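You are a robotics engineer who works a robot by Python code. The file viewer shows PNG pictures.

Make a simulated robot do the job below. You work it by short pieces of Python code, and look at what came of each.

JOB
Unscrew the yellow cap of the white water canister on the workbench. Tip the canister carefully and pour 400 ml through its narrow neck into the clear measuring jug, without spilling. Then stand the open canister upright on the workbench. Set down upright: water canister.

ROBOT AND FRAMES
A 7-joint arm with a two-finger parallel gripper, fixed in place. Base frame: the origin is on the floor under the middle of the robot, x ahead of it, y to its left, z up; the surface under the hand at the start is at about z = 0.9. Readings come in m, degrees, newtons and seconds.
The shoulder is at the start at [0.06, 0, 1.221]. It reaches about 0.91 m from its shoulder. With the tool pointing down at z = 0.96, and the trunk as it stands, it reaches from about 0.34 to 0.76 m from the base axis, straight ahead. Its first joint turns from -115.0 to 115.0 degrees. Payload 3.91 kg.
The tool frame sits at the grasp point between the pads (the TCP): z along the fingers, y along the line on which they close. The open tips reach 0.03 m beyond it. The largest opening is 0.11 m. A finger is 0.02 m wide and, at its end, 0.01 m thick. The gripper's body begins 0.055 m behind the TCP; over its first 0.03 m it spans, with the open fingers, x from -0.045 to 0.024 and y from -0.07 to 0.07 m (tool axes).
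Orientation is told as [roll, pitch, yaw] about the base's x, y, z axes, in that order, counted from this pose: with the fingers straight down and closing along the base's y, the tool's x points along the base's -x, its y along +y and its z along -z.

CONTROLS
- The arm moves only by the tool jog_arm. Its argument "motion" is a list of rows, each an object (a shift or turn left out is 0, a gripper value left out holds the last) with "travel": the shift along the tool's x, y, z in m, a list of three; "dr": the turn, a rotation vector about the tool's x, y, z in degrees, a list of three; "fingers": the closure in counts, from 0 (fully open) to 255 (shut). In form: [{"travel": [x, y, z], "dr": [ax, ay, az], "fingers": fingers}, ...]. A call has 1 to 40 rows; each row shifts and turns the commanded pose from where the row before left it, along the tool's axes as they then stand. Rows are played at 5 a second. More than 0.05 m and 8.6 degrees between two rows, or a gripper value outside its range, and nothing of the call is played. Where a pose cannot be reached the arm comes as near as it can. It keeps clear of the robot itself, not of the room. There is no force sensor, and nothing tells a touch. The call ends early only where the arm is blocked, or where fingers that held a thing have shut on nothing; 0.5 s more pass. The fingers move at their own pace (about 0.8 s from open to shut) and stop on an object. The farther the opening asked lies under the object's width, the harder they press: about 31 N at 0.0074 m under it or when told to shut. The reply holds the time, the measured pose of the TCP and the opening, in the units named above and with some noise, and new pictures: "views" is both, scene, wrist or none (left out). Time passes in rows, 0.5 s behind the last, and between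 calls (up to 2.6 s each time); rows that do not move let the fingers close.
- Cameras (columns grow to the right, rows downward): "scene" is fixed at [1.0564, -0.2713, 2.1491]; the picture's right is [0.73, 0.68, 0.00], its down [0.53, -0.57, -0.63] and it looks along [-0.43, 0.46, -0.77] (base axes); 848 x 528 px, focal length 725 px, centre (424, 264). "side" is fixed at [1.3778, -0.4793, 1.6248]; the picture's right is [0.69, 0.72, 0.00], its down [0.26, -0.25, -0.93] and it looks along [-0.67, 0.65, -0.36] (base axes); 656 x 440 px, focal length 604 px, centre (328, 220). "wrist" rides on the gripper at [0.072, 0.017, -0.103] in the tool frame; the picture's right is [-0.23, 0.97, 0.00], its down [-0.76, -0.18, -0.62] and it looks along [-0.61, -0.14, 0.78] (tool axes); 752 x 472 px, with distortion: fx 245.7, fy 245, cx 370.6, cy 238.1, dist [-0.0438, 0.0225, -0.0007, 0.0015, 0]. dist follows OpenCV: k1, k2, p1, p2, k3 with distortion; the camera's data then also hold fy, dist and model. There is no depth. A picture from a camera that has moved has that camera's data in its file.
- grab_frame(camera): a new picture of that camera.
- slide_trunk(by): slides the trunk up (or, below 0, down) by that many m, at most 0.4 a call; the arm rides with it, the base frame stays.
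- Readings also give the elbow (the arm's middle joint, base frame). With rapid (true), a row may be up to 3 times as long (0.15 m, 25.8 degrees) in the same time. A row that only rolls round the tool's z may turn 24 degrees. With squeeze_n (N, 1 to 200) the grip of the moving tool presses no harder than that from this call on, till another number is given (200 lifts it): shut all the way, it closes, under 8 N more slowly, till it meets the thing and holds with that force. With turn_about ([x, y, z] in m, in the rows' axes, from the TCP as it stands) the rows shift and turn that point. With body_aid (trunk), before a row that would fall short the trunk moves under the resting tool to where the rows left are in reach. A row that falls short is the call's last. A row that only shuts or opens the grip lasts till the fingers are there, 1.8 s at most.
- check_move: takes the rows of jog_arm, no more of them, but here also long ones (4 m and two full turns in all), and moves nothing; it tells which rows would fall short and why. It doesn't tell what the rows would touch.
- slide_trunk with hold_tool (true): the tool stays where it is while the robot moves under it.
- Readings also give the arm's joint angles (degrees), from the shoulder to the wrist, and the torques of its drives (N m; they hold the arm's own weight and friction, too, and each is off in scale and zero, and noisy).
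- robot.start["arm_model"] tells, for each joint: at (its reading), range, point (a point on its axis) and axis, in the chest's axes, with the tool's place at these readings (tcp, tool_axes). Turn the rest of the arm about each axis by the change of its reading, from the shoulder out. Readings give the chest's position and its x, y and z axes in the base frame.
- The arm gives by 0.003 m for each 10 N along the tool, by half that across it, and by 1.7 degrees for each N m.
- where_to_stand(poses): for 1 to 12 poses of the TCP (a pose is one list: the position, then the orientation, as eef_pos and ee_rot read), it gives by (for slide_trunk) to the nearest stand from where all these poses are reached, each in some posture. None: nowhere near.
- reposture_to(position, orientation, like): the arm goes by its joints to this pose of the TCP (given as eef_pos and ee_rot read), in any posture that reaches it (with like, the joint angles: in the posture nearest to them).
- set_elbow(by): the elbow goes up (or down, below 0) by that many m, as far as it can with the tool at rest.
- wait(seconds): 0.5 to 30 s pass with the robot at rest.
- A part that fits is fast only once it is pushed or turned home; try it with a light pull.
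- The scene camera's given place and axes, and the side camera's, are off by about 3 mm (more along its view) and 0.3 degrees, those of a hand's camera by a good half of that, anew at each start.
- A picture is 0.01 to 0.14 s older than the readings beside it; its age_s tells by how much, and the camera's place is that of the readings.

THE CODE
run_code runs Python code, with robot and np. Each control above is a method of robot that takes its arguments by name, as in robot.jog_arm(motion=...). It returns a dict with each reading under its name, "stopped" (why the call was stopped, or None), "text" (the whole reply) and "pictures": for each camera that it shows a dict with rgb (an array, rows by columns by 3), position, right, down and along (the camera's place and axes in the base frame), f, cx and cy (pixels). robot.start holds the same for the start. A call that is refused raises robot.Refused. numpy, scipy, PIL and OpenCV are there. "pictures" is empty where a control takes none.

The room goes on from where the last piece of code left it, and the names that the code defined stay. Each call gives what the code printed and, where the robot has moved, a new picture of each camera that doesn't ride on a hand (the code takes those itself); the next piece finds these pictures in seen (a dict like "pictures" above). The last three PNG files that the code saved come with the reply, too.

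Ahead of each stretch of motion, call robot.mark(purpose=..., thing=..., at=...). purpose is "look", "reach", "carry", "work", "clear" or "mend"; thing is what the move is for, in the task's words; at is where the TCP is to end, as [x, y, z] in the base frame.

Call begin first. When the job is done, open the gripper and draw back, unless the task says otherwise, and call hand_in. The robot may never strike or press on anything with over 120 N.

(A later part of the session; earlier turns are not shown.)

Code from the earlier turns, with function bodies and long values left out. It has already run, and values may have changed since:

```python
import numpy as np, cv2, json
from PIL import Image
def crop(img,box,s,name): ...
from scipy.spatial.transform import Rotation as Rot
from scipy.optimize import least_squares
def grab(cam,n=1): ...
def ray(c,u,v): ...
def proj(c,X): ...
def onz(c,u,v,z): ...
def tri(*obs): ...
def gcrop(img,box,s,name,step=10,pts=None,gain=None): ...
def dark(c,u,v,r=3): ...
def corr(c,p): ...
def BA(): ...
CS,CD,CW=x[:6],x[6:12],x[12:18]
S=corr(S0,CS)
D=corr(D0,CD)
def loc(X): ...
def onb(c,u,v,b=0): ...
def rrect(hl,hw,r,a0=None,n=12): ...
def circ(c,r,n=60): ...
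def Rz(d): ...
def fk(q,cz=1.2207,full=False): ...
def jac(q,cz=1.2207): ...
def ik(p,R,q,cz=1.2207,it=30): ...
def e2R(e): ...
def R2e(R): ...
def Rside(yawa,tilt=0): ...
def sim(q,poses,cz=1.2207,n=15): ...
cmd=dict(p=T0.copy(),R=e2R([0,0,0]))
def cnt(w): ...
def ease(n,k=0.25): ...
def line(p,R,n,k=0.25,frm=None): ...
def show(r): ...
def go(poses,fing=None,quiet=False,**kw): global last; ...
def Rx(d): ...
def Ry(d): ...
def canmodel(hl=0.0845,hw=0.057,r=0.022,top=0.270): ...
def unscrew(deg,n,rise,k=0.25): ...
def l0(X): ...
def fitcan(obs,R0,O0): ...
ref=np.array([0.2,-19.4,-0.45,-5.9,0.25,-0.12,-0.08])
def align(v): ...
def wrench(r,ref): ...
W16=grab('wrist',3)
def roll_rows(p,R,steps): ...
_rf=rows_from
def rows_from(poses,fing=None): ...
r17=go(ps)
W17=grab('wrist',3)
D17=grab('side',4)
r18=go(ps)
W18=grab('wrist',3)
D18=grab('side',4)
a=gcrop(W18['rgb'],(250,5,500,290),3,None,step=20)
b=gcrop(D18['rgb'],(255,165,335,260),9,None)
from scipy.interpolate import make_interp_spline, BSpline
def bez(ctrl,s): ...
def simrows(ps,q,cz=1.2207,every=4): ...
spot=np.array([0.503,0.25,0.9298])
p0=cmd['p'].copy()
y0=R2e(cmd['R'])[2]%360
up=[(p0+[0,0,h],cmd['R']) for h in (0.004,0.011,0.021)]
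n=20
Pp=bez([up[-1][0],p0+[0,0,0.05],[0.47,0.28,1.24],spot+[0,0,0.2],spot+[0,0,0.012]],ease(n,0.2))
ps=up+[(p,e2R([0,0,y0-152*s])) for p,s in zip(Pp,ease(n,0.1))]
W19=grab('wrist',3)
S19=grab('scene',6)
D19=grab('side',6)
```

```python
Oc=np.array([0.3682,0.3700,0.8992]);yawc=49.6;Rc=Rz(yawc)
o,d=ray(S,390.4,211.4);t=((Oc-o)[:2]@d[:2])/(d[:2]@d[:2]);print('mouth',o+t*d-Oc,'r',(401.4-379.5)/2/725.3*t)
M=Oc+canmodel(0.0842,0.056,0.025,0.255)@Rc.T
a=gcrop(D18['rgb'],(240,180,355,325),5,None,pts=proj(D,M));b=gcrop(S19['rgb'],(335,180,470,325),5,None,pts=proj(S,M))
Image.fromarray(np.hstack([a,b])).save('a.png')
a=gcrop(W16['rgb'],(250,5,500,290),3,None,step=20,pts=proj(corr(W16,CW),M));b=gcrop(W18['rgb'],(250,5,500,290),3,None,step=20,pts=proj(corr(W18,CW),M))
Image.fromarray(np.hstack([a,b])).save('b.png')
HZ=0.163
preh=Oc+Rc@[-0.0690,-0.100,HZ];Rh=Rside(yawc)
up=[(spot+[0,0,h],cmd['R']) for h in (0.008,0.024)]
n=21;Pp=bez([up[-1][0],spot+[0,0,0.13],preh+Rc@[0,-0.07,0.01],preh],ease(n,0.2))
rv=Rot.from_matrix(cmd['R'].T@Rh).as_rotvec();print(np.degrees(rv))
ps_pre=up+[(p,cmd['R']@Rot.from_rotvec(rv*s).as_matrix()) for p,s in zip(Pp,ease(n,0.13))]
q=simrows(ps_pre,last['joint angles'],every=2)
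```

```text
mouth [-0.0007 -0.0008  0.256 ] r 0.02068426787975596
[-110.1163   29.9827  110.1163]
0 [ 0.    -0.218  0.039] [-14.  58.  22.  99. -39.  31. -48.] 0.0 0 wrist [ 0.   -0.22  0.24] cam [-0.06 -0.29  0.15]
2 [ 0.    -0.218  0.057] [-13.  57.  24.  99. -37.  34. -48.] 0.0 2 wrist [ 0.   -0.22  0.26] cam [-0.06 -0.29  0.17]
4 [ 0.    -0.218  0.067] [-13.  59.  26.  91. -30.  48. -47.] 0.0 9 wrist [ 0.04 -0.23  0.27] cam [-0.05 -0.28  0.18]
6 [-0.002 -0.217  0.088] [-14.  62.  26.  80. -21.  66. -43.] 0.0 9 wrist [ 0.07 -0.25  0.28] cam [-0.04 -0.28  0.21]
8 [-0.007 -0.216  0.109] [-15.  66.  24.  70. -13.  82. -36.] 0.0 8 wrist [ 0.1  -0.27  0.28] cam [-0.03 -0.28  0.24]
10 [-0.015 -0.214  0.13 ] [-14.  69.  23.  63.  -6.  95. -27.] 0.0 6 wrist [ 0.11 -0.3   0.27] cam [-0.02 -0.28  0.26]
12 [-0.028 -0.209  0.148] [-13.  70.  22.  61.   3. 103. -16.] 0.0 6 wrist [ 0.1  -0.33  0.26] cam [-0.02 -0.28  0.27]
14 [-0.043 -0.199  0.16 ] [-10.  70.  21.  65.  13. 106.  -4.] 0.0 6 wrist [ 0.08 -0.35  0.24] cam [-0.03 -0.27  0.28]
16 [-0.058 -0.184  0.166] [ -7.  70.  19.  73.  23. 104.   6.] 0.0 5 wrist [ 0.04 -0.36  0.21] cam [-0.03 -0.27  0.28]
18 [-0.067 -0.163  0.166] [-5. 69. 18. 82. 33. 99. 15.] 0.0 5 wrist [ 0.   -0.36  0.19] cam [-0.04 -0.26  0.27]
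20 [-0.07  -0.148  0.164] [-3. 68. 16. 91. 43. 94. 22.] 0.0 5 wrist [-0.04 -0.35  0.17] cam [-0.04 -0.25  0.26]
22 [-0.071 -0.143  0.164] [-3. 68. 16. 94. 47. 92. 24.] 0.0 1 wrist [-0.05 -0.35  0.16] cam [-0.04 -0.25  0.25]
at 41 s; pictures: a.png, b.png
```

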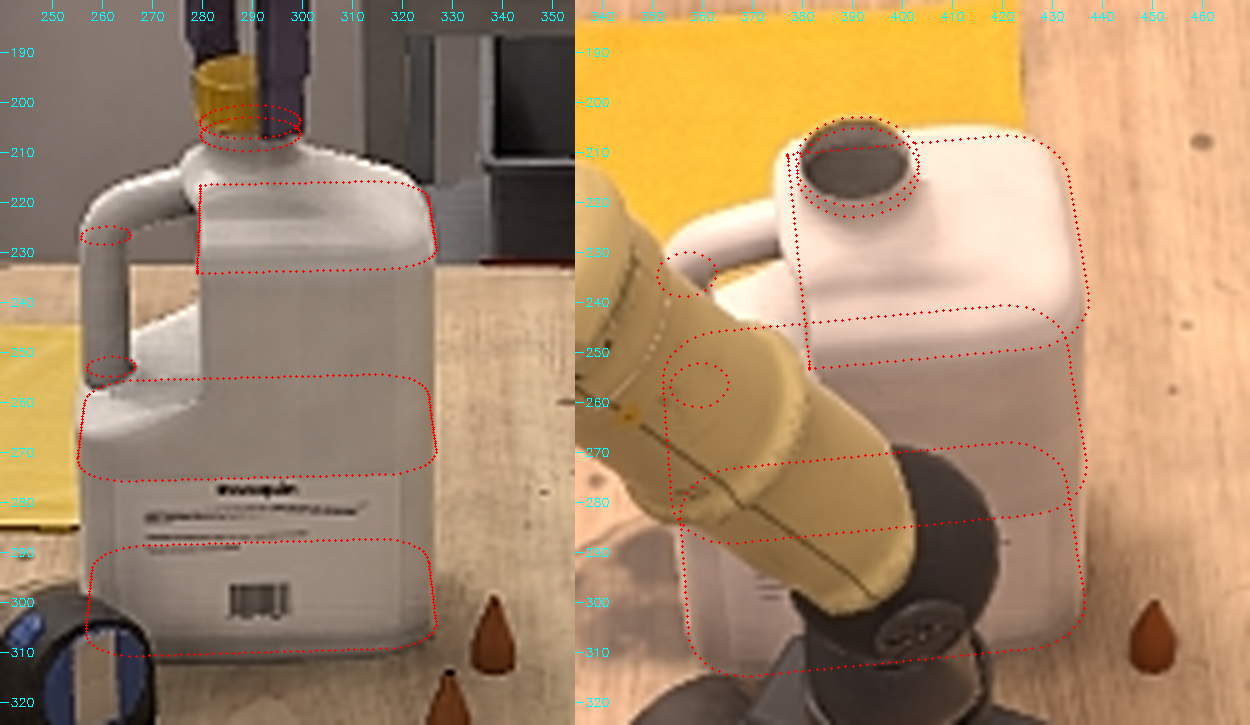

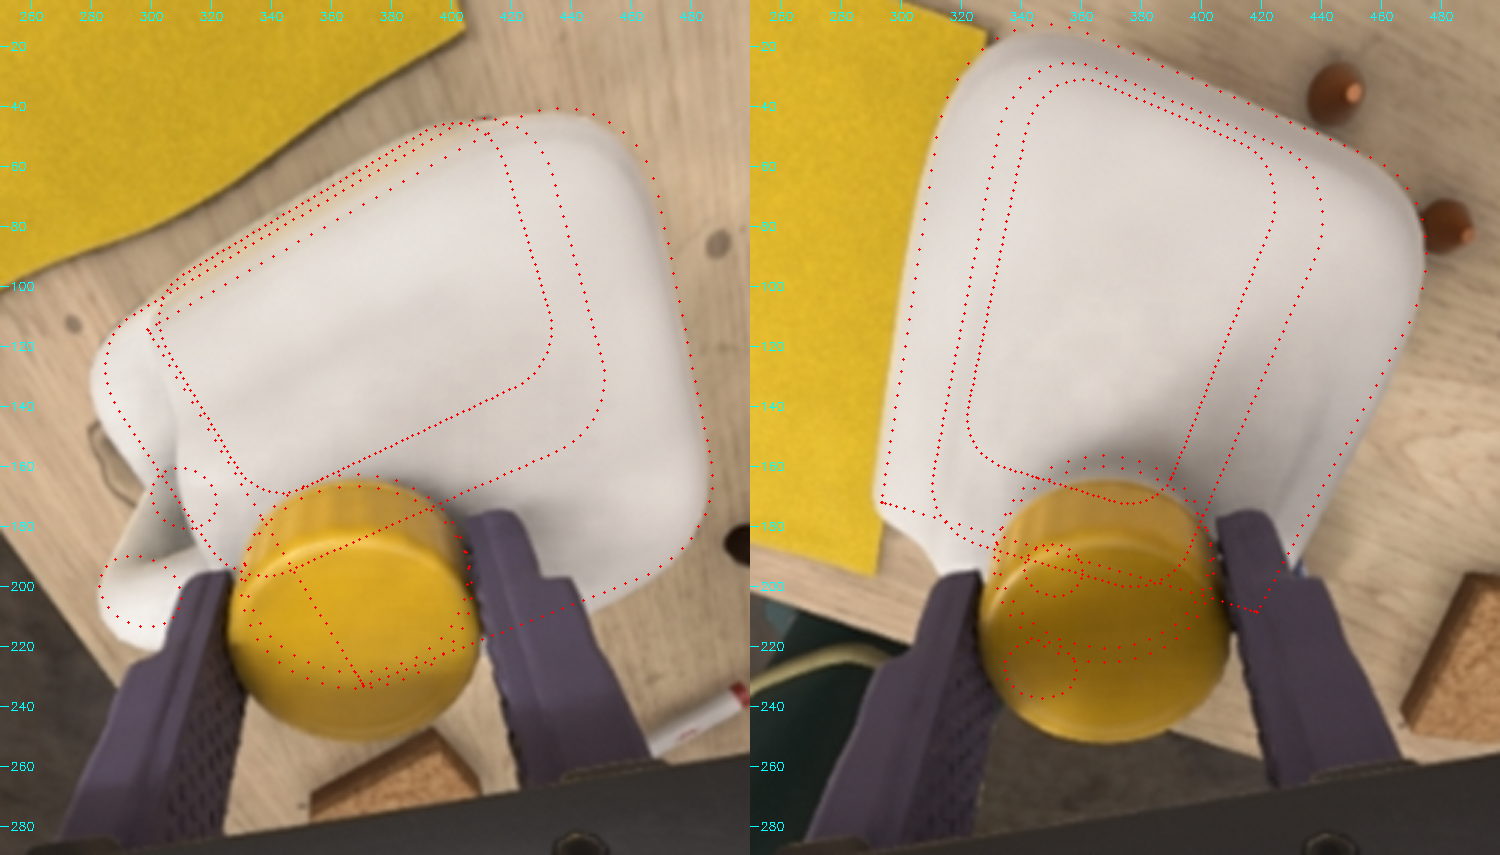

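```python
ps=line(spot+[0,0,0.0005],cmd['R'],3)
go(ps)
robot.mark(purpose='clear',thing='yellow cap',at=(spot+[0,0,0.024]).tolist())
go([ps[-1]],cnt(0.066),quiet=True)
chk=robot.check_move(motion=rows_from(ps_pre))['text'];print(chk)
if chk.startswith('every'):
    robot.mark(purpose='reach',thing='water canister',at=(Oc+Rc@[-0.069,-0.005,HZ]).tolist())
    r20=go(ps_pre,[cnt(.066)]*9+[cnt(.041)]*(len(ps_pre)-9))
    W20=grab('wrist',4);W20c=corr(W20,CW)
    hz=np.linspace(0.13,0.2,15)
    Mh=np.vstack([np.c_[0*hz+a_,0*hz+b_,hz] for a_,b_ in((-0.08,0),(-0.057,0),(-0.025,-0.056),(-0.025,0.056))])
    gcrop(W20['rgb'],(200,0,600,300),3,'a.png',step=20,pts=proj(W20c,np.vstack([M,Oc+Mh@Rc.T])));
```

```text
t 42.3 pos [0.5032, 0.2505, 0.9291] rot [0.0, 0.0, 109.4] w 0.0465 stopped None
  q [-14.6, 59.1, 21.8, 98.8, -39.6, 30.0, -47.6] tau [-0.07, -24.89, 3.96, -3.15, 0.22, -0.16, -0.06] chest 1.2213
  err [ 0.0002  0.0005 -0.0012] [ 0.    0.   -0.26]
every row is in reach
Traceback (most recent call last):
  File "code28", line 9, in <module>
    r20=go(ps_pre,[cnt(.066)]*9+[cnt(.041)]*(len(ps_pre)-9))
  File "code9", line 24, in go
    r=robot.jog_arm(motion=rows_from(poses,fing),**kw);cmd['p'],cmd['R']=np.array(poses[-1][0]),poses[-1][1];last=r
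Refused: row 6 steps farther than a row can; nothing moved
at 43 s; pictures: scene, side
```

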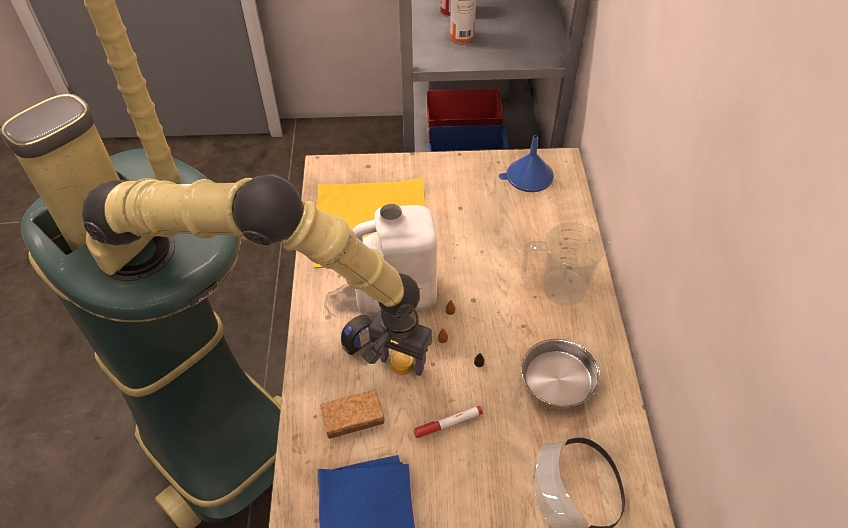

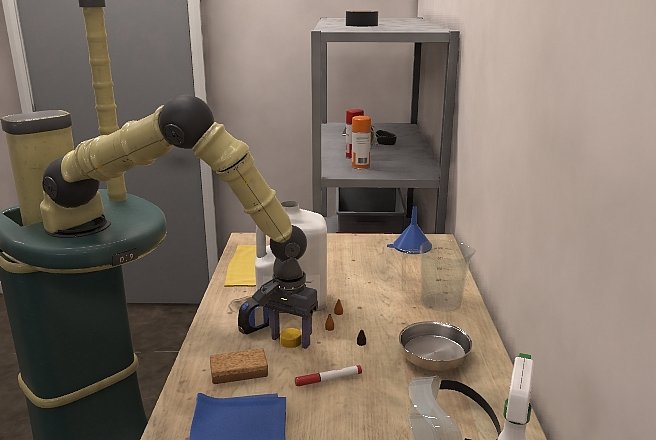

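```python
n=22;Pp=bez([up[-1][0],spot+[0,0,0.13],preh+Rc@[0,-0.07,0.01],preh],ease(n,0.2))
ps_pre=up+[(p,cmd['R']@Rot.from_rotvec(rv*s).as_matrix()) for p,s in zip(Pp,ease(n,0.13))]
robot.mark(purpose='reach',thing='water canister',at=(Oc+Rc@[-0.069,-0.005,HZ]).tolist())
r20=go(ps_pre,[cnt(.066)]*9+[cnt(.041)]*(len(ps_pre)-9))
W20=grab('wrist',4);W20c=corr(W20,CW)
hz=np.linspace(0.13,0.2,15)
Mh=np.vstack([np.c_[0*hz+a_,0*hz+b_,hz] for a_,b_ in((-0.08,0),(-0.057,0),(-0.025,-0.056),(-0.025,0.056))])
gcrop(W20['rgb'],(200,0,600,300),3,'a.png',step=20,pts=proj(W20c,np.vstack([M,Oc+Mh@Rc.T])));
```

```text
t 48.0 pos [0.401, 0.2539, 1.0613] rot [-49.6, 89.8, -89.8] w 0.0406 stopped None
  q [-2.9, 67.8, 15.9, 93.8, 47.1, 91.9, 23.9] tau [0.6, -24.37, 4.73, -2.56, 0.7, 0.93, -0.11] chest 1.2213
  err [ 0.0014  0.0013 -0.0009] [ 0.2  -0.13  0.15]
at 48 s; pictures: scene, side, a.png
```

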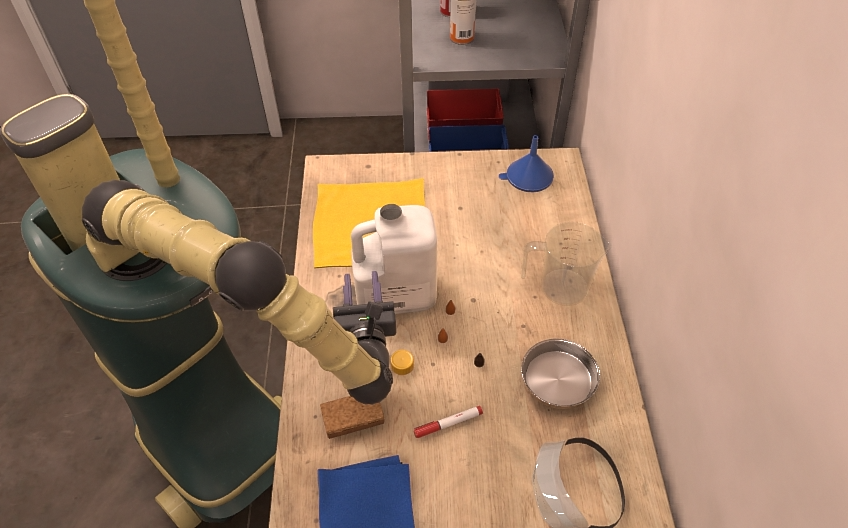

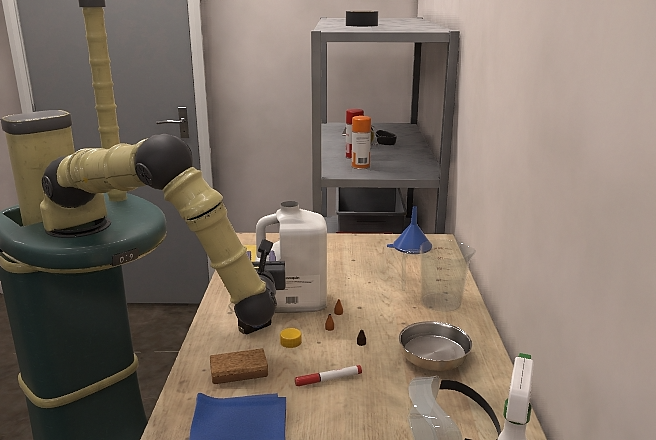

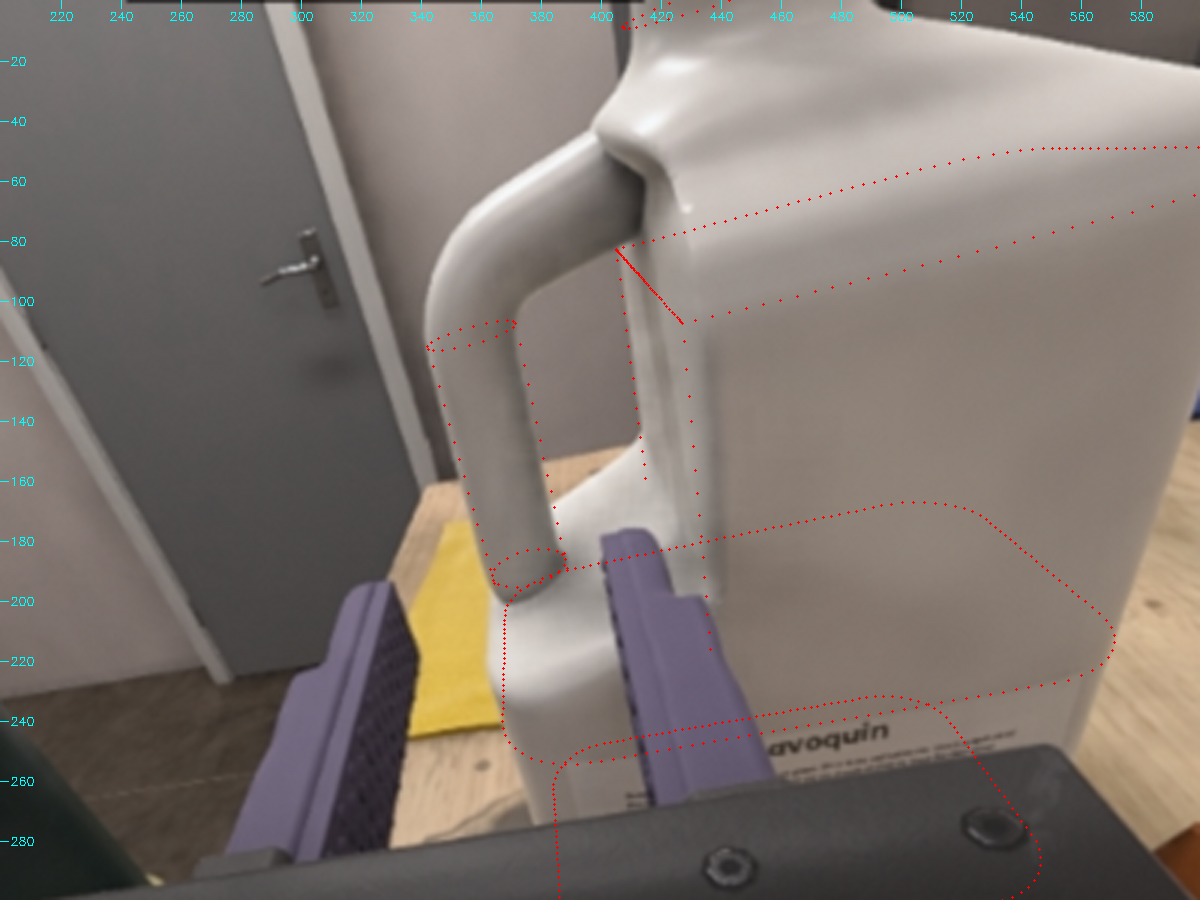

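```python
gh=Oc+Rc@[-0.0695,-0.005,HZ]
r21=go(line(gh,Rh,8,0.35))
W21=grab('wrist',2)
e=Rc.T@(np.array(r21['eef_pos'])-gh);print(e)
if np.abs(e).max()<0.003 and not r21['stopped']:
    r22=go([(gh,Rh)],255)
W22=grab('wrist',4);W22c=corr(W22,CW)
gcrop(W21['rgb'],(150,0,650,330),2,'b.png',step=20,pts=proj(corr(W21,CW),np.vstack([M,Oc+Mh@Rc.T])));
gcrop(W22['rgb'],(150,0,650,330),2,'a.png',step=20,pts=proj(W22c,np.vstack([M,Oc+Mh@Rc.T])));
```

```text
t 49.9 pos [0.3272, 0.3138, 1.0622] rot [-0.6, 90.0, -40.7] w 0.0406 stopped None
  q [-8.0, 65.8, 20.3, 105.6, 53.5, 80.4, 18.7] tau [0.6, -23.07, 5.25, -1.67, 0.67, 0.86, -0.11] chest 1.2213
  err [ 0.0002 -0.      0.    ] [ 0.3 -0.   0. ]
[ 0.0001 -0.0002  0.    ]
t 50.5 pos [0.3282, 0.3132, 1.0631] rot [-49.9, 90.0, -89.9] w 0.0241 stopped None
  q [-8.0, 65.9, 20.3, 105.5, 53.6, 80.4, 18.7] tau [0.28, -22.32, 4.85, -1.27, 0.35, 0.86, -0.08] chest 1.2213
  err [ 0.0012 -0.0006  0.0009] [ 0.4 -0.   0. ]
at 51 s; pictures: scene, side, b.png, a.png
```

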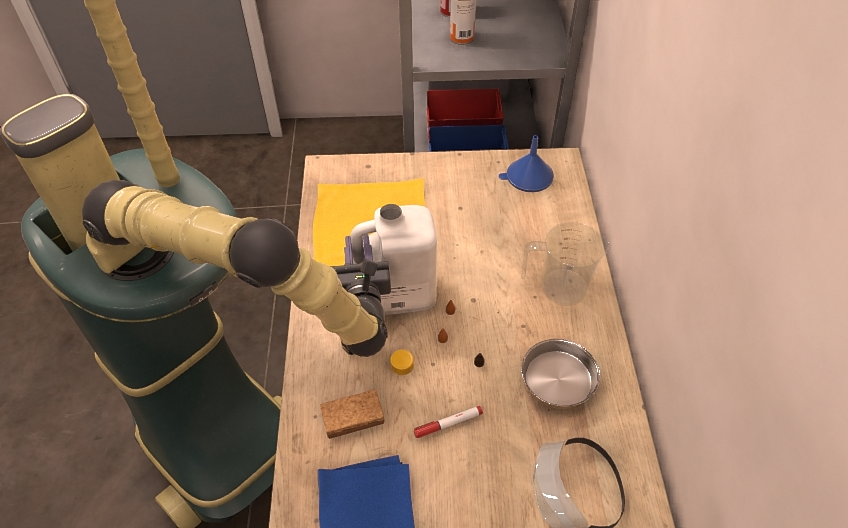

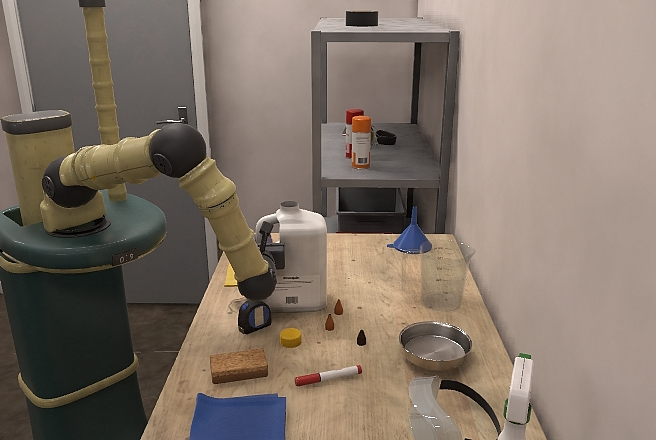

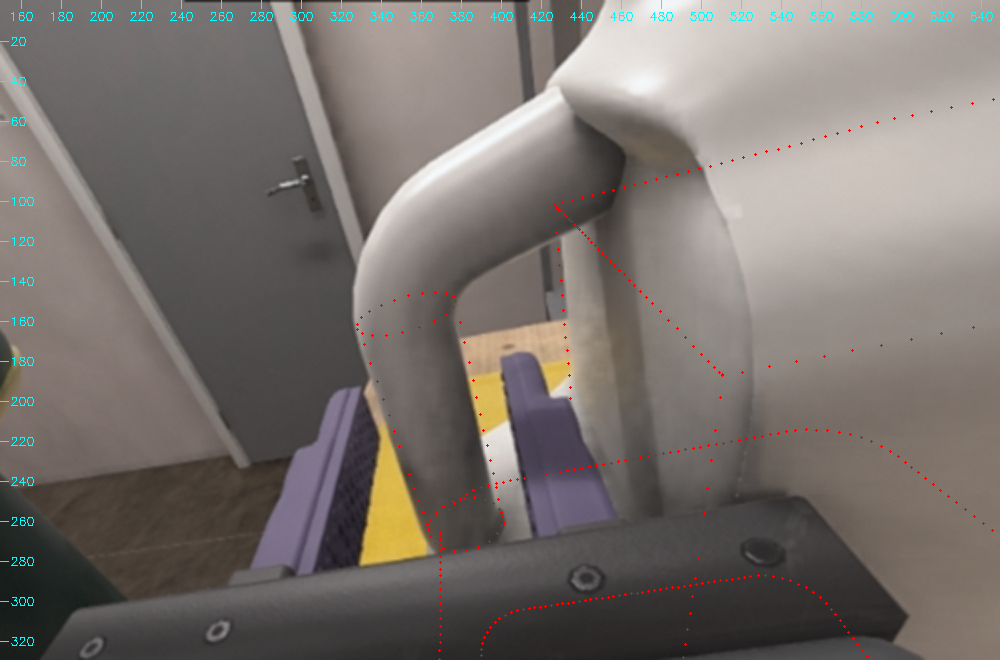

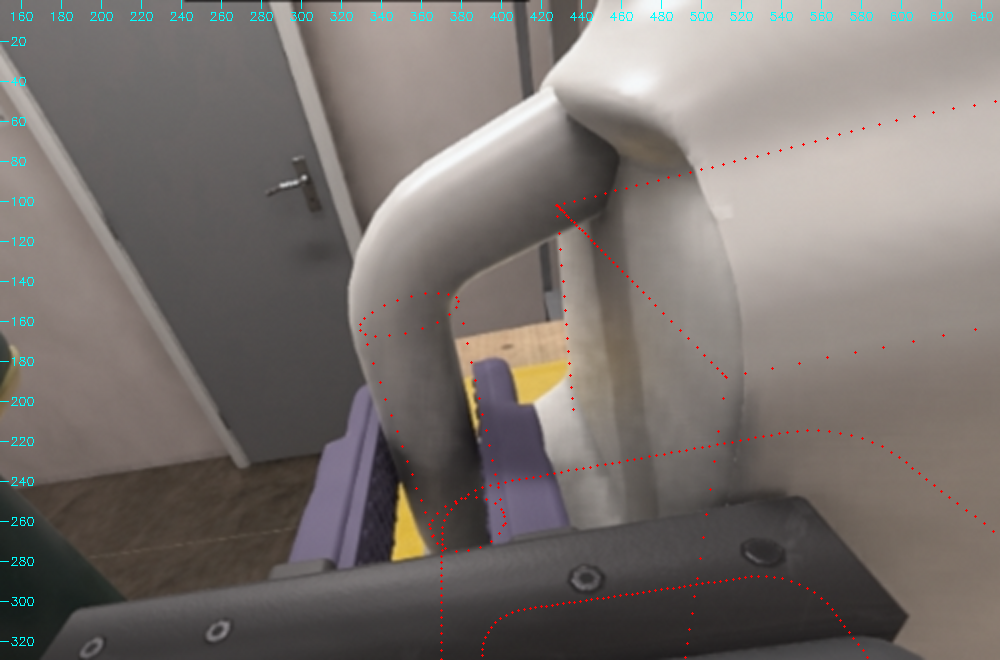

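```python
robot.mark(purpose='carry',thing='water canister',at=[0.47,0.675,1.16])
r23=go(line(gh+[0,0,0.025],Rh,8,0.4))
print(wrench(r23,(np.array(r21['joint torques'])+r22['joint torques'])/2))
W23=grab('wrist',4)
a=gcrop(W22['rgb'],(280,0,560,300),3,None,step=20);b=gcrop(W23['rgb'],(280,0,560,300),3,None,step=20)
Image.fromarray(np.hstack([a,b])).save('a.png')
```

```text
t 52.5 pos [0.3278, 0.316, 1.0871] rot [-90.9, 89.7, -131.1] w 0.0241 stopped None
  q [-7.5, 62.5, 21.2, 107.2, 54.3, 81.1, 20.6] tau [0.3, -27.36, 8.69, -2.2, 1.29, 2.9, -0.93] chest 1.2207
  err [ 0.0008  0.0022 -0.0001] [0.2 0.  0.3]
[  0.43  -0.66 -12.66  -0.46   0.8    0.13]
at 53 s; pictures: scene, side, a.png
```

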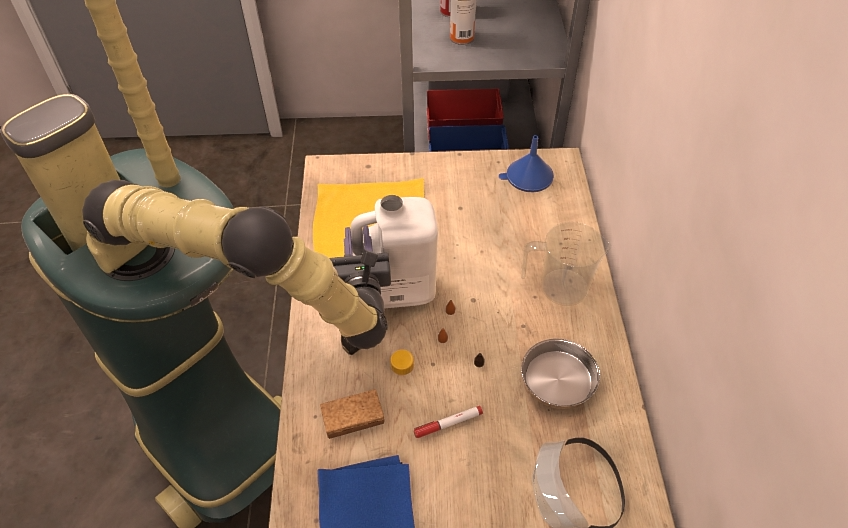

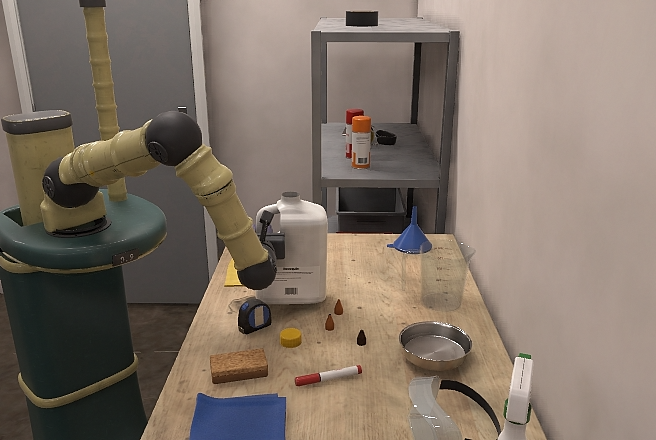

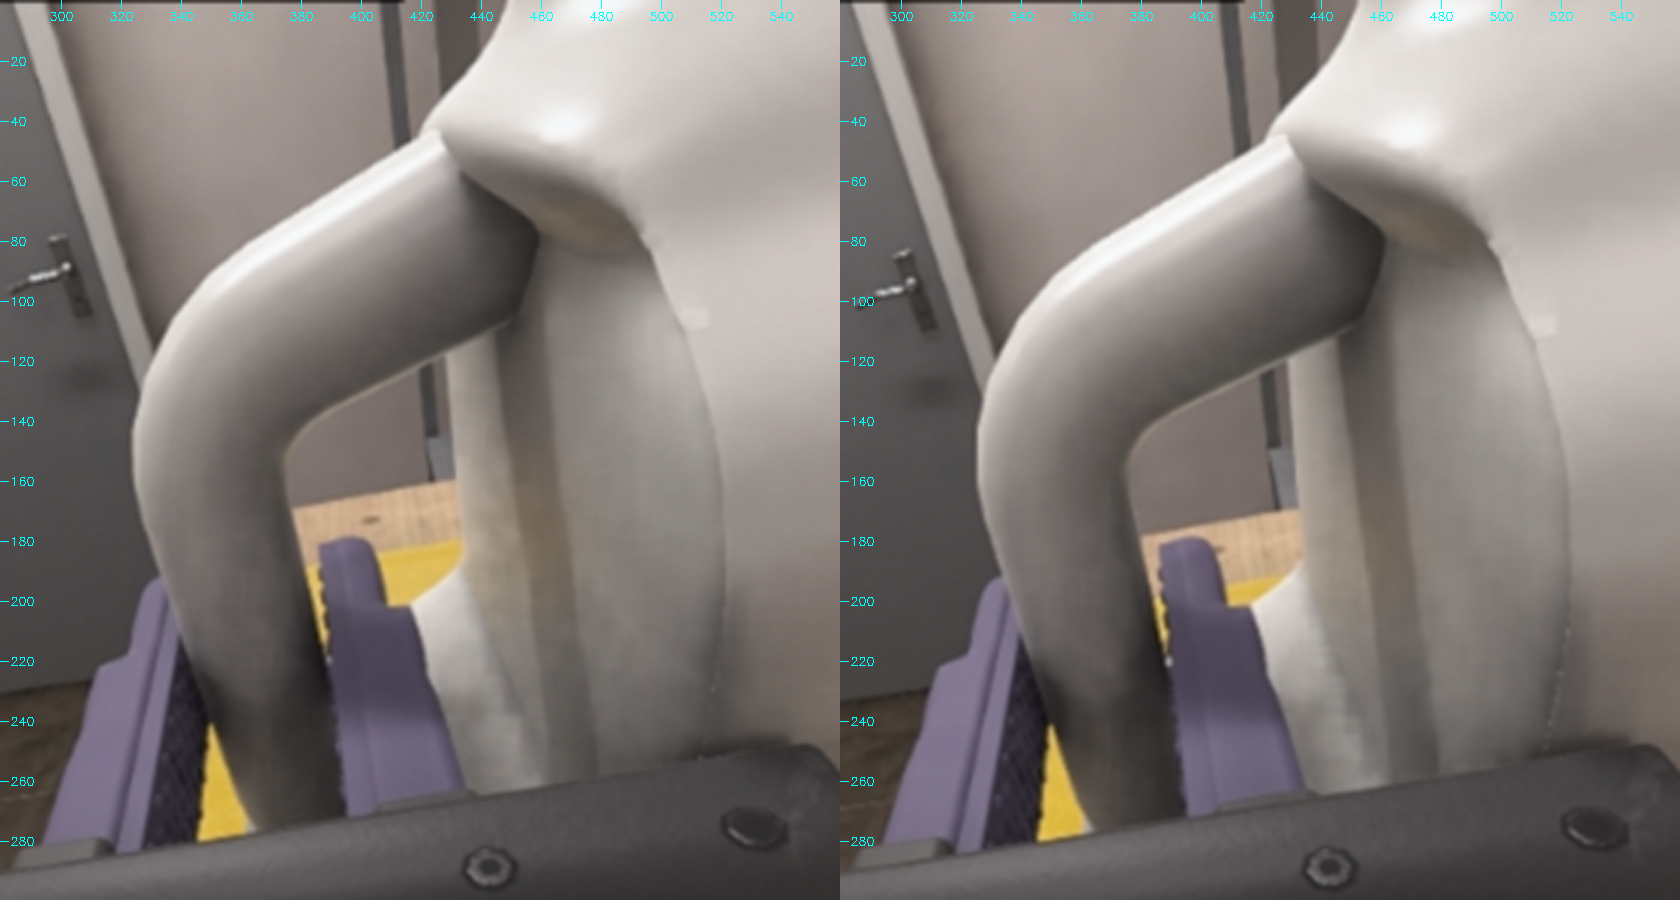

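```python
SE=grab('scene',16);DE=grab('side',16)
rimS=[(545.2,240),(548,232.5),(555,226),(562,222.6),(572,221.5),(584,224),(592,227.5),(548.5,251.5),(555,258),(563.5,263.2),(573,266),(582,266.8),(590,265.3)]
rimD=[(420.6,247),(423,243),(428,240.8),(440,239.3),(450,240),(461.5,243),(452,258.8),(458,258.6)]
baseS=[(542.3,285),(545,275.5),(552,270.5),(563,268.4),(575,271.8),(584,279),(586.5,293),(580,301),(567,305.4),(555,303),(546,295)]
baseD=[(421.4,300.5),(425,295.5),(437,292.2),(450,294),(460.4,302.5),(456,308.8),(443,311.3),(430,308.5)]
def cdist(c,C,r,uvs):
    P=proj(c,circ(C,r,1440));return [np.min(np.linalg.norm(P-uv,axis=1)) for uv in uvs]
def rj(x): return np.r_[cdist(S,[x[0],x[1],x[2]],x[3],rimS),cdist(D,[x[0],x[1],x[2]],x[3],rimD),cdist(S,[x[0],x[1],x[4]],x[5],baseS),cdist(D,[x[0],x[1],x[4]],x[5],baseD)]
s=least_squares(rj,[0.625,0.633,1.04,0.058,0.90,0.049],diff_step=2e-4,x_scale=0.01);print(s.x,np.abs(s.fun).max())
JC=s.x[:2];JZ,JR,JZ0,JR0=s.x[2:]
def jr(z): return JR0+(JR-JR0)*(z-JZ0)/(JZ-JZ0)
def onjug(c,u,v,far=True):
    o,d=ray(c,u,v);t=np.linspace(1.0,2.0,20001);P=o+t[:,None]*d;ins=np.linalg.norm(P[:,:2]-JC,axis=1)<jr(P[:,2]);return P[np.where(ins)[0][-1 if far else 0]]
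for ml,us,ud in((250,(571,258.3),(445,280)),(375,(573.5,253.3),(447,274.3)),(500,(572.5,248.3),(446,268.6)),(750,(575,239.2),(447,258.1)),(1000,(576.5,230.1),(448,248.3))):
    a_,b_=onjug(S,*us),onjug(D,*ud);h=(a_[2]+b_[2])/2;zz=np.linspace(JZ0+.002,h,100)
    print(ml,a_,b_,np.pi*np.mean((jr(zz)-.0015)**2)*(h-zz[0])*1e6)
JM=np.vstack([circ([*JC,JZ],JR),circ([*JC,JZ0],JR0)])
a=gcrop(SE['rgb'],(510,210,620,315),8,None,gain=2,pts=proj(S,JM));b=gcrop(DE['rgb'],(390,220,490,325),8,None,gain=2,pts=proj(D,JM))
Image.fromarray(np.hstack([a,b])).save('a.png')
# canister volume model
h=0.002;aa,bb,zz=np.meshgrid(np.arange(-.085,.085,h)+h/2,np.arange(-.056,.056,h)+h/2,np.arange(0.002,.256,h)+h/2,indexing='ij')
ins=(np.hypot(np.maximum(abs(aa)-.058,0),np.maximum(abs(bb)-.030,0))<.025)&~((aa<-.024)&(zz>.138+(aa+.025)*.35))
top=np.maximum(.203,np.minimum(.240-np.maximum(aa-.02,0)*.45,.24-np.maximum(abs(bb)-.02,0)*.9));ins&=(zz<top)|(np.hypot(aa,bb)<.0205)
VX=np.c_[aa[ins],bb[ins],zz[ins]]+np.random.default_rng(0).uniform(-h/2,h/2,(ins.sum(),3));print('cap ml',len(VX)*h**3*1e6)
LIP=np.array([0.0205,0,0.256])
def ret(th):
    u=np.array([-np.sin(np.radians(th)),0,np.cos(np.radians(th))]);m=(VX-LIP)@u<0;return m.sum()*h**3*1e6
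print([(t,round(ret(t))) for t in (60,70,80,85,90,92,94,96,98,100,102,104,106,110)])
```

```text
[0.6257 0.6296 1.0436 0.0591 0.9022 0.0486] 1.1160971733748437
250 [0.6028 0.6754 0.9378] [0.6023 0.6751 0.9368] 244.50479858947008
375 [0.6047 0.6776 0.9543] [0.6051 0.6777 0.9528] 373.38770712230786
500 [0.6002 0.6766 0.9682] [0.6013 0.677  0.9674] 491.9889337198679
750 [0.5999 0.6787 0.9957] [0.6005 0.679  0.9952] 736.501252918076
1000 [0.5979 0.6799 1.022 ] [0.5999 0.6808 1.021 ] 983.6664306275027
cap ml 3343.1600000000003
[(60, 3174), (70, 2692), (80, 2045), (85, 1740), (90, 1438), (92, 1318), (94, 1197), (96, 1077), (98, 954), (100, 831), (102, 707), (104, 586), (106, 483), (110, 341)]
at 53 s; pictures: a.png
```

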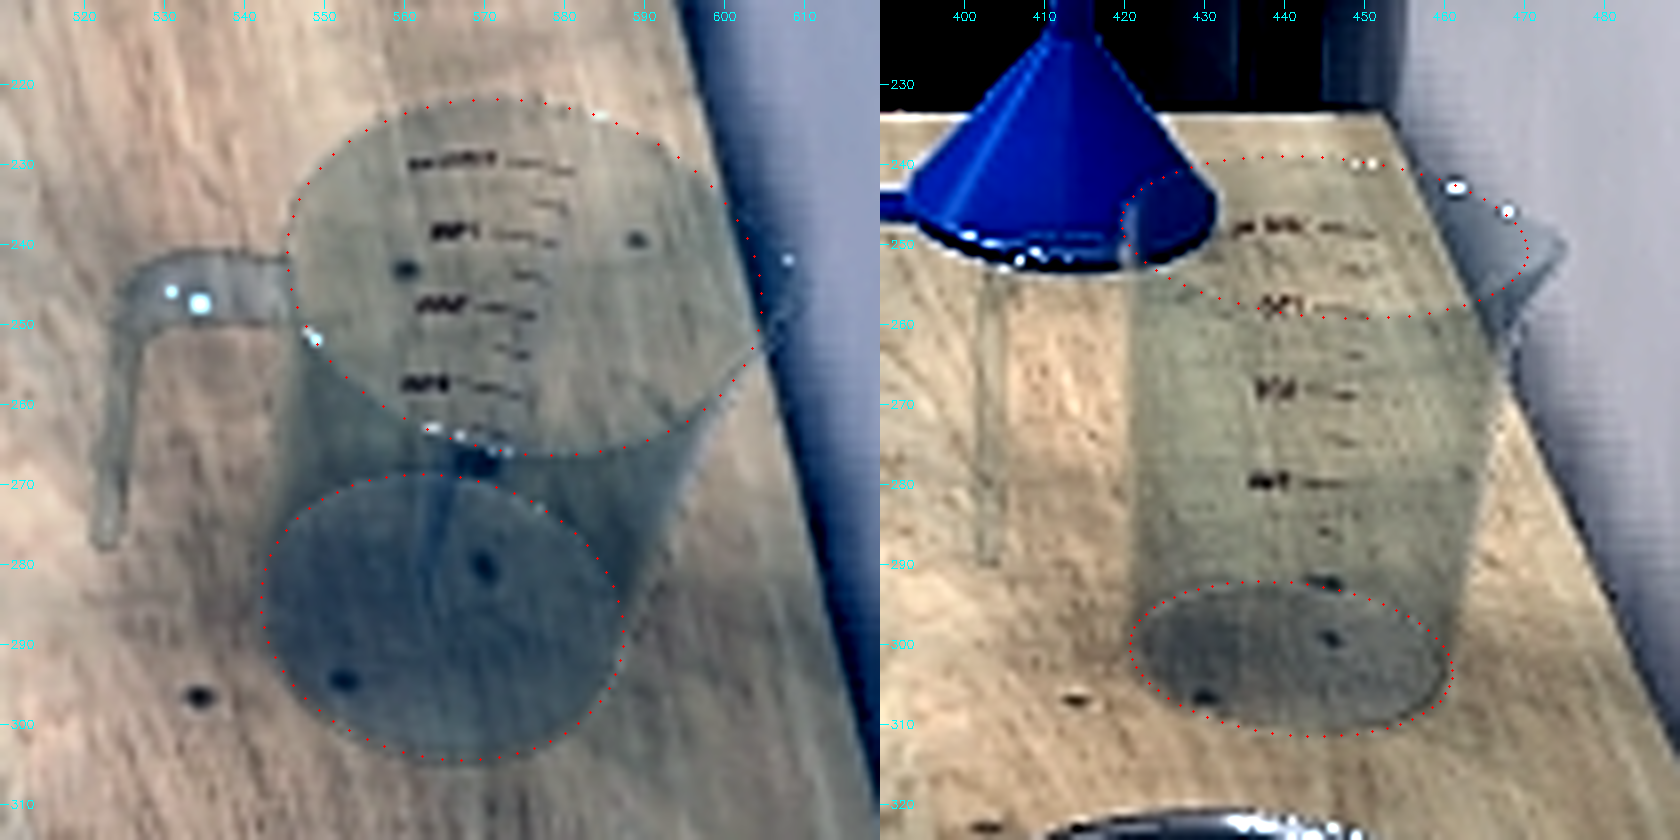

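```python
for uv in [(495,3),(520,7),(560,14),(598,22)]:
    o,d=ray(W20c,*uv);o=Rc.T@(o-Oc);d=Rc.T@d;print((o-d*o[1]/d[1]).round(4))
Rrel=Rh.T@Rc@Ry(0.5); prel=-Rrel@np.array([-0.0690,-0.005,HZ])   # canister in tool frame
def canpose(p,R): return p+R@prel,R@Rrel
YA=-15.;ad=Rz(YA)[:,0]
def pourpose(th):
    T=[70,85,92,96,102,110,125];s_=np.interp(th,T,[-.040,-.036,-.032,-.031,-.029,-.027,-.024]);h_=np.interp(th,T,[.092,.075,.060,.055,.050,.045,.04])
    Rcn=Rz(YA)@Ry(th);lip=np.array([*JC,JZ+h_])+ad*s_;R=Rcn@Rrel.T
    return lip-Rcn@LIP-R@prel,R
from scipy.spatial import cKDTree
VS=VX[::25]*[1.02,1.02,1.01];tree=cKDTree(VS)
hd=np.array([0.5545,0.5691])-JC;hd/=np.linalg.norm(hd)
OB={'jug':np.vstack([circ([*JC,z],jr(z)) for z in np.linspace(.9,JZ,12)]),
 'jhandle':np.vstack([circ([*(JC+hd*r_),JZ],0.011,12) for r_ in np.linspace(.06,.098,6)]),
 'funnel':np.vstack([circ([.357,.853,z],max(.008,.056*(0.975-z)/.075),20) for z in np.linspace(.9,1.026,12)]),
 'cones':np.array([[.4853,.4143,.935],[.52,.35,.935]])}
def clear(p,R):
    o,Rn=canpose(p,R);d={k:round(float(tree.query((v-o)@Rn)[0].min()),3) for k,v in OB.items()};d['table']=round(float((o+VS@Rn.T)[:,2].min()-.9),3);return d
pe,Re=pourpose(70);n=30;ss=ease(n,0.3)
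Pp=bez([cmd['p'],cmd['p']+[0.01,0.04,0.07],pe+[-.06,-.1,0],pe],ss)
carry=[(p,Rz(yawc+(YA-yawc)*s_)@Ry(0.5+69.5*s_)@Rrel.T) for p,s_ in zip(Pp,ss)]
for i in range(0,n,3): print(i,clear(*carry[i]))
for th in (70,78,85,90,95,100,105): print(th,clear(*pourpose(th)))
allp=carry+[pourpose(t) for t in (75,80,85,90,95,100,105,112)]
simrows(allp,last['joint angles'],every=5)
print(robot.check_move(motion=rows_from(allp))['text'])
```

```text
[0.0291 0.     0.2388]
[0.0441 0.     0.2334]
[0.0683 0.     0.224 ]
[0.0919 0.     0.2141]
0 {'jug': 0.222, 'jhandle': 0.174, 'funnel': 0.341, 'cones': 0.037, 'table': 0.025}
3 {'jug': 0.216, 'jhandle': 0.167, 'funnel': 0.34, 'cones': 0.037, 'table': 0.031}
6 {'jug': 0.196, 'jhandle': 0.147, 'funnel': 0.333, 'cones': 0.035, 'table': 0.038}
9 {'jug': 0.159, 'jhandle': 0.112, 'funnel': 0.313, 'cones': 0.038, 'table': 0.042}
12 {'jug': 0.119, 'jhandle': 0.077, 'funnel': 0.284, 'cones': 0.054, 'table': 0.045}
15 {'jug': 0.083, 'jhandle': 0.05, 'funnel': 0.247, 'cones': 0.085, 'table': 0.05}
18 {'jug': 0.054, 'jhandle': 0.031, 'funnel': 0.204, 'cones': 0.125, 'table': 0.058}
21 {'jug': 0.034, 'jhandle': 0.022, 'funnel': 0.157, 'cones': 0.174, 'table': 0.07}
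24 {'jug': 0.022, 'jhandle': 0.024, 'funnel': 0.125, 'cones': 0.209, 'table': 0.081}
27 {'jug': 0.017, 'jhandle': 0.026, 'funnel': 0.099, 'cones': 0.225, 'table': 0.088}
70 {'jug': 0.016, 'jhandle': 0.026, 'funnel': 0.095, 'cones': 0.228, 'table': 0.089}
78 {'jug': 0.018, 'jhandle': 0.027, 'funnel': 0.095, 'cones': 0.231, 'table': 0.111}
85 {'jug': 0.02, 'jhandle': 0.029, 'funnel': 0.096, 'cones': 0.231, 'table': 0.133}
90 {'jug': 0.016, 'jhandle': 0.027, 'funnel': 0.098, 'cones': 0.228, 'table': 0.144}
95 {'jug': 0.016, 'jhandle': 0.026, 'funnel': 0.102, 'cones': 0.226, 'table': 0.14}
100 {'jug': 0.018, 'jhandle': 0.027, 'funnel': 0.111, 'cones': 0.227, 'table': 0.141}
105 {'jug': 0.02, 'jhandle': 0.028, 'funnel': 0.122, 'cones': 0.228, 'table': 0.143}
0 [-0.078 -0.048  0.189] [ -7.  62.  21. 107.  55.  81.  20.] 0.0 0 wrist [-0.06 -0.25  0.19] cam [-0.05 -0.16  0.28]
5 [-0.055 -0.035  0.216] [ -8.  59.  22. 109.  62.  79.  27.] 0.0 2 wrist [-0.06 -0.24  0.22] cam [-0.03 -0.15  0.3 ]
10 [ 0.016 -0.001  0.251] [-12.  55.  25. 109.  81.  71.  42.] 0.0 4 wrist [-0.04 -0.2   0.25] cam [ 0.04 -0.12  0.33]
15 [0.101 0.037 0.272] [-18.  55.  29. 104. 102.  61.  55.] 0.0 4 wrist [-0.   -0.14  0.27] cam [ 0.11 -0.09  0.33]
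20 [0.19  0.072 0.285] [-25.  58.  33.  94. 124.  49.  62.] 0.0 5 wrist [ 0.04 -0.07  0.28] cam [ 0.17 -0.07  0.32]
25 [0.256 0.094 0.289] [-32.  62.  35.  83. 142.  42.  63.] 0.0 2 wrist [ 0.08 -0.02  0.29] cam [ 0.21 -0.04  0.31]
30 [0.275 0.093 0.294] [-32.  64.  37.  78. 145.  38.  68.] 0.0 4 wrist [ 0.1  -0.01  0.29] cam [ 0.23 -0.04  0.3 ]
35 [0.298 0.053 0.301] [-24.  70.  50.  72. 135.  29.  91.] 0.0 5 wrist [ 0.12 -0.05  0.3 ] cam [ 0.25 -0.08  0.27]
37 [0.312 0.03  0.307] [-21.  74.  57.  68. 128.  23. 104.] 0.0 8 wrist [ 0.13 -0.07  0.31] cam [ 0.25 -0.09  0.26]
every row is in reach
at 53 s; pictures: scene, side
```

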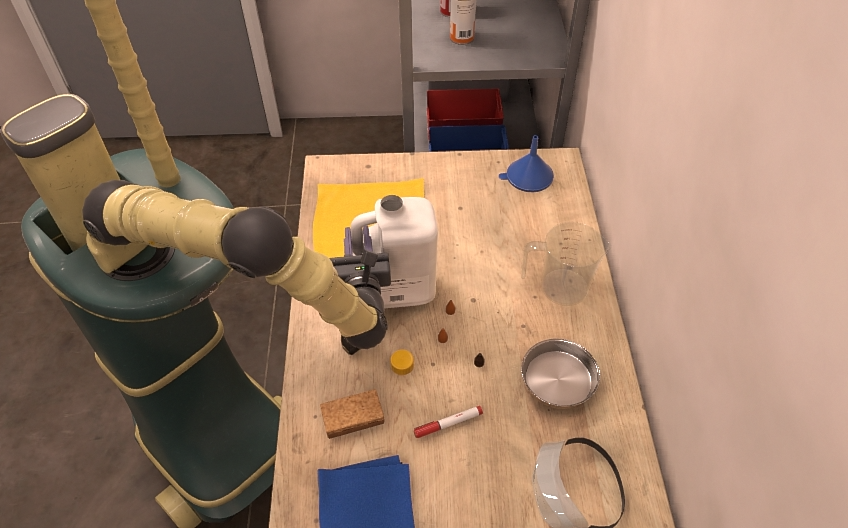

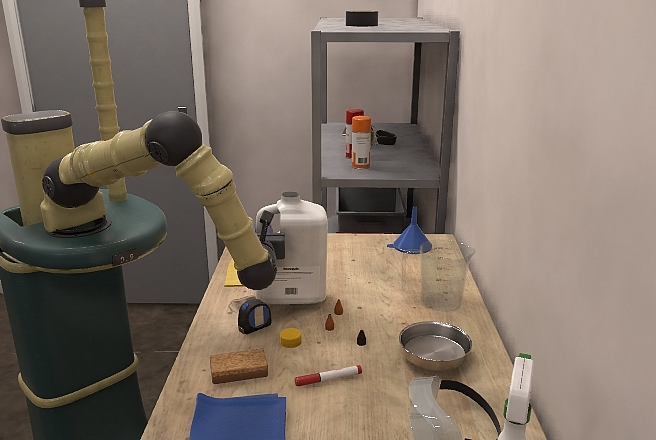

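```python
def pourpose(th):
    T=[62,70,85,92,96,102,110,125];s_=np.interp(th,T,[-.046,-.041,-.036,-.032,-.031,-.029,-.027,-.024]);h_=np.interp(th,T,[.118,.100,.075,.060,.055,.050,.045,.04])
    Rcn=Rz(YA)@Ry(th);lip=np.array([*JC,JZ+h_])+ad*s_;R=Rcn@Rrel.T
    return lip-Rcn@LIP-R@prel,R
pe,Re=pourpose(62);n=28;ss=ease(n,0.33)
Pp=bez([cmd['p'],cmd['p']+[0.005,0.04,0.075],pe+[-.07,-.1,0],pe],ss)
carry=[(p,Rz(yawc+(YA-yawc)*s_)@Ry(0.5+61.5*s_)@Rrel.T) for p,s_ in zip(Pp,ss)]
cl=[clear(*c) for c in carry];print({k:min(c[k] for c in cl) for k in cl[0]})
robot.mark(purpose='carry',thing='water canister',at=pe.tolist())
r24=go(carry)
def look(n=4,ov=True):
    global Sn,Dn,Wn
    Sn=grab('scene',n);Dn=grab('side',n);Wn=grab('wrist',1)
    o,Rn=canpose(np.array(last['eef_pos']),e2R(last['ee_rot']));M=o+np.vstack([canmodel(0.0842,0.056,0.025,0.256),LIP])@Rn.T
    a=gcrop(Sn['rgb'],(420,100,620,315),4,None,step=20,pts=proj(S,M) if ov else None);b=gcrop(Dn['rgb'],(310,105,500,320),4,None,step=20,pts=proj(D,M) if ov else None)
    Image.fromarray(np.hstack([a,b])).save('a.png')
    a=gcrop(W23['rgb'],(280,0,560,300),2,None,step=20);b=gcrop(Wn['rgb'],(280,0,560,300),2,None,step=20)
    Image.fromarray(np.hstack([a,b])).save('b.png')
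look()
Image.fromarray(Wn['rgb']).save('c.png')
```

```text
{'jug': 0.035, 'jhandle': 0.039, 'funnel': 0.098, 'cones': 0.037, 'table': 0.026}
t 58.6 pos [0.4599, 0.6696, 1.1949] rot [-90.0, 28.6, 165.1] w 0.0241 stopped None
  q [-34.3, 62.3, 34.9, 80.5, 148.9, 40.3, 53.4] tau [0.68, -34.33, 10.31, -9.82, 0.12, 3.13, 0.19] chest 1.2207
  err [-0.0002  0.0008 -0.0021] [ 0.05 -0.09 -0.1 ]
at 59 s; pictures: scene, side, a.png, b.png, c.png
```

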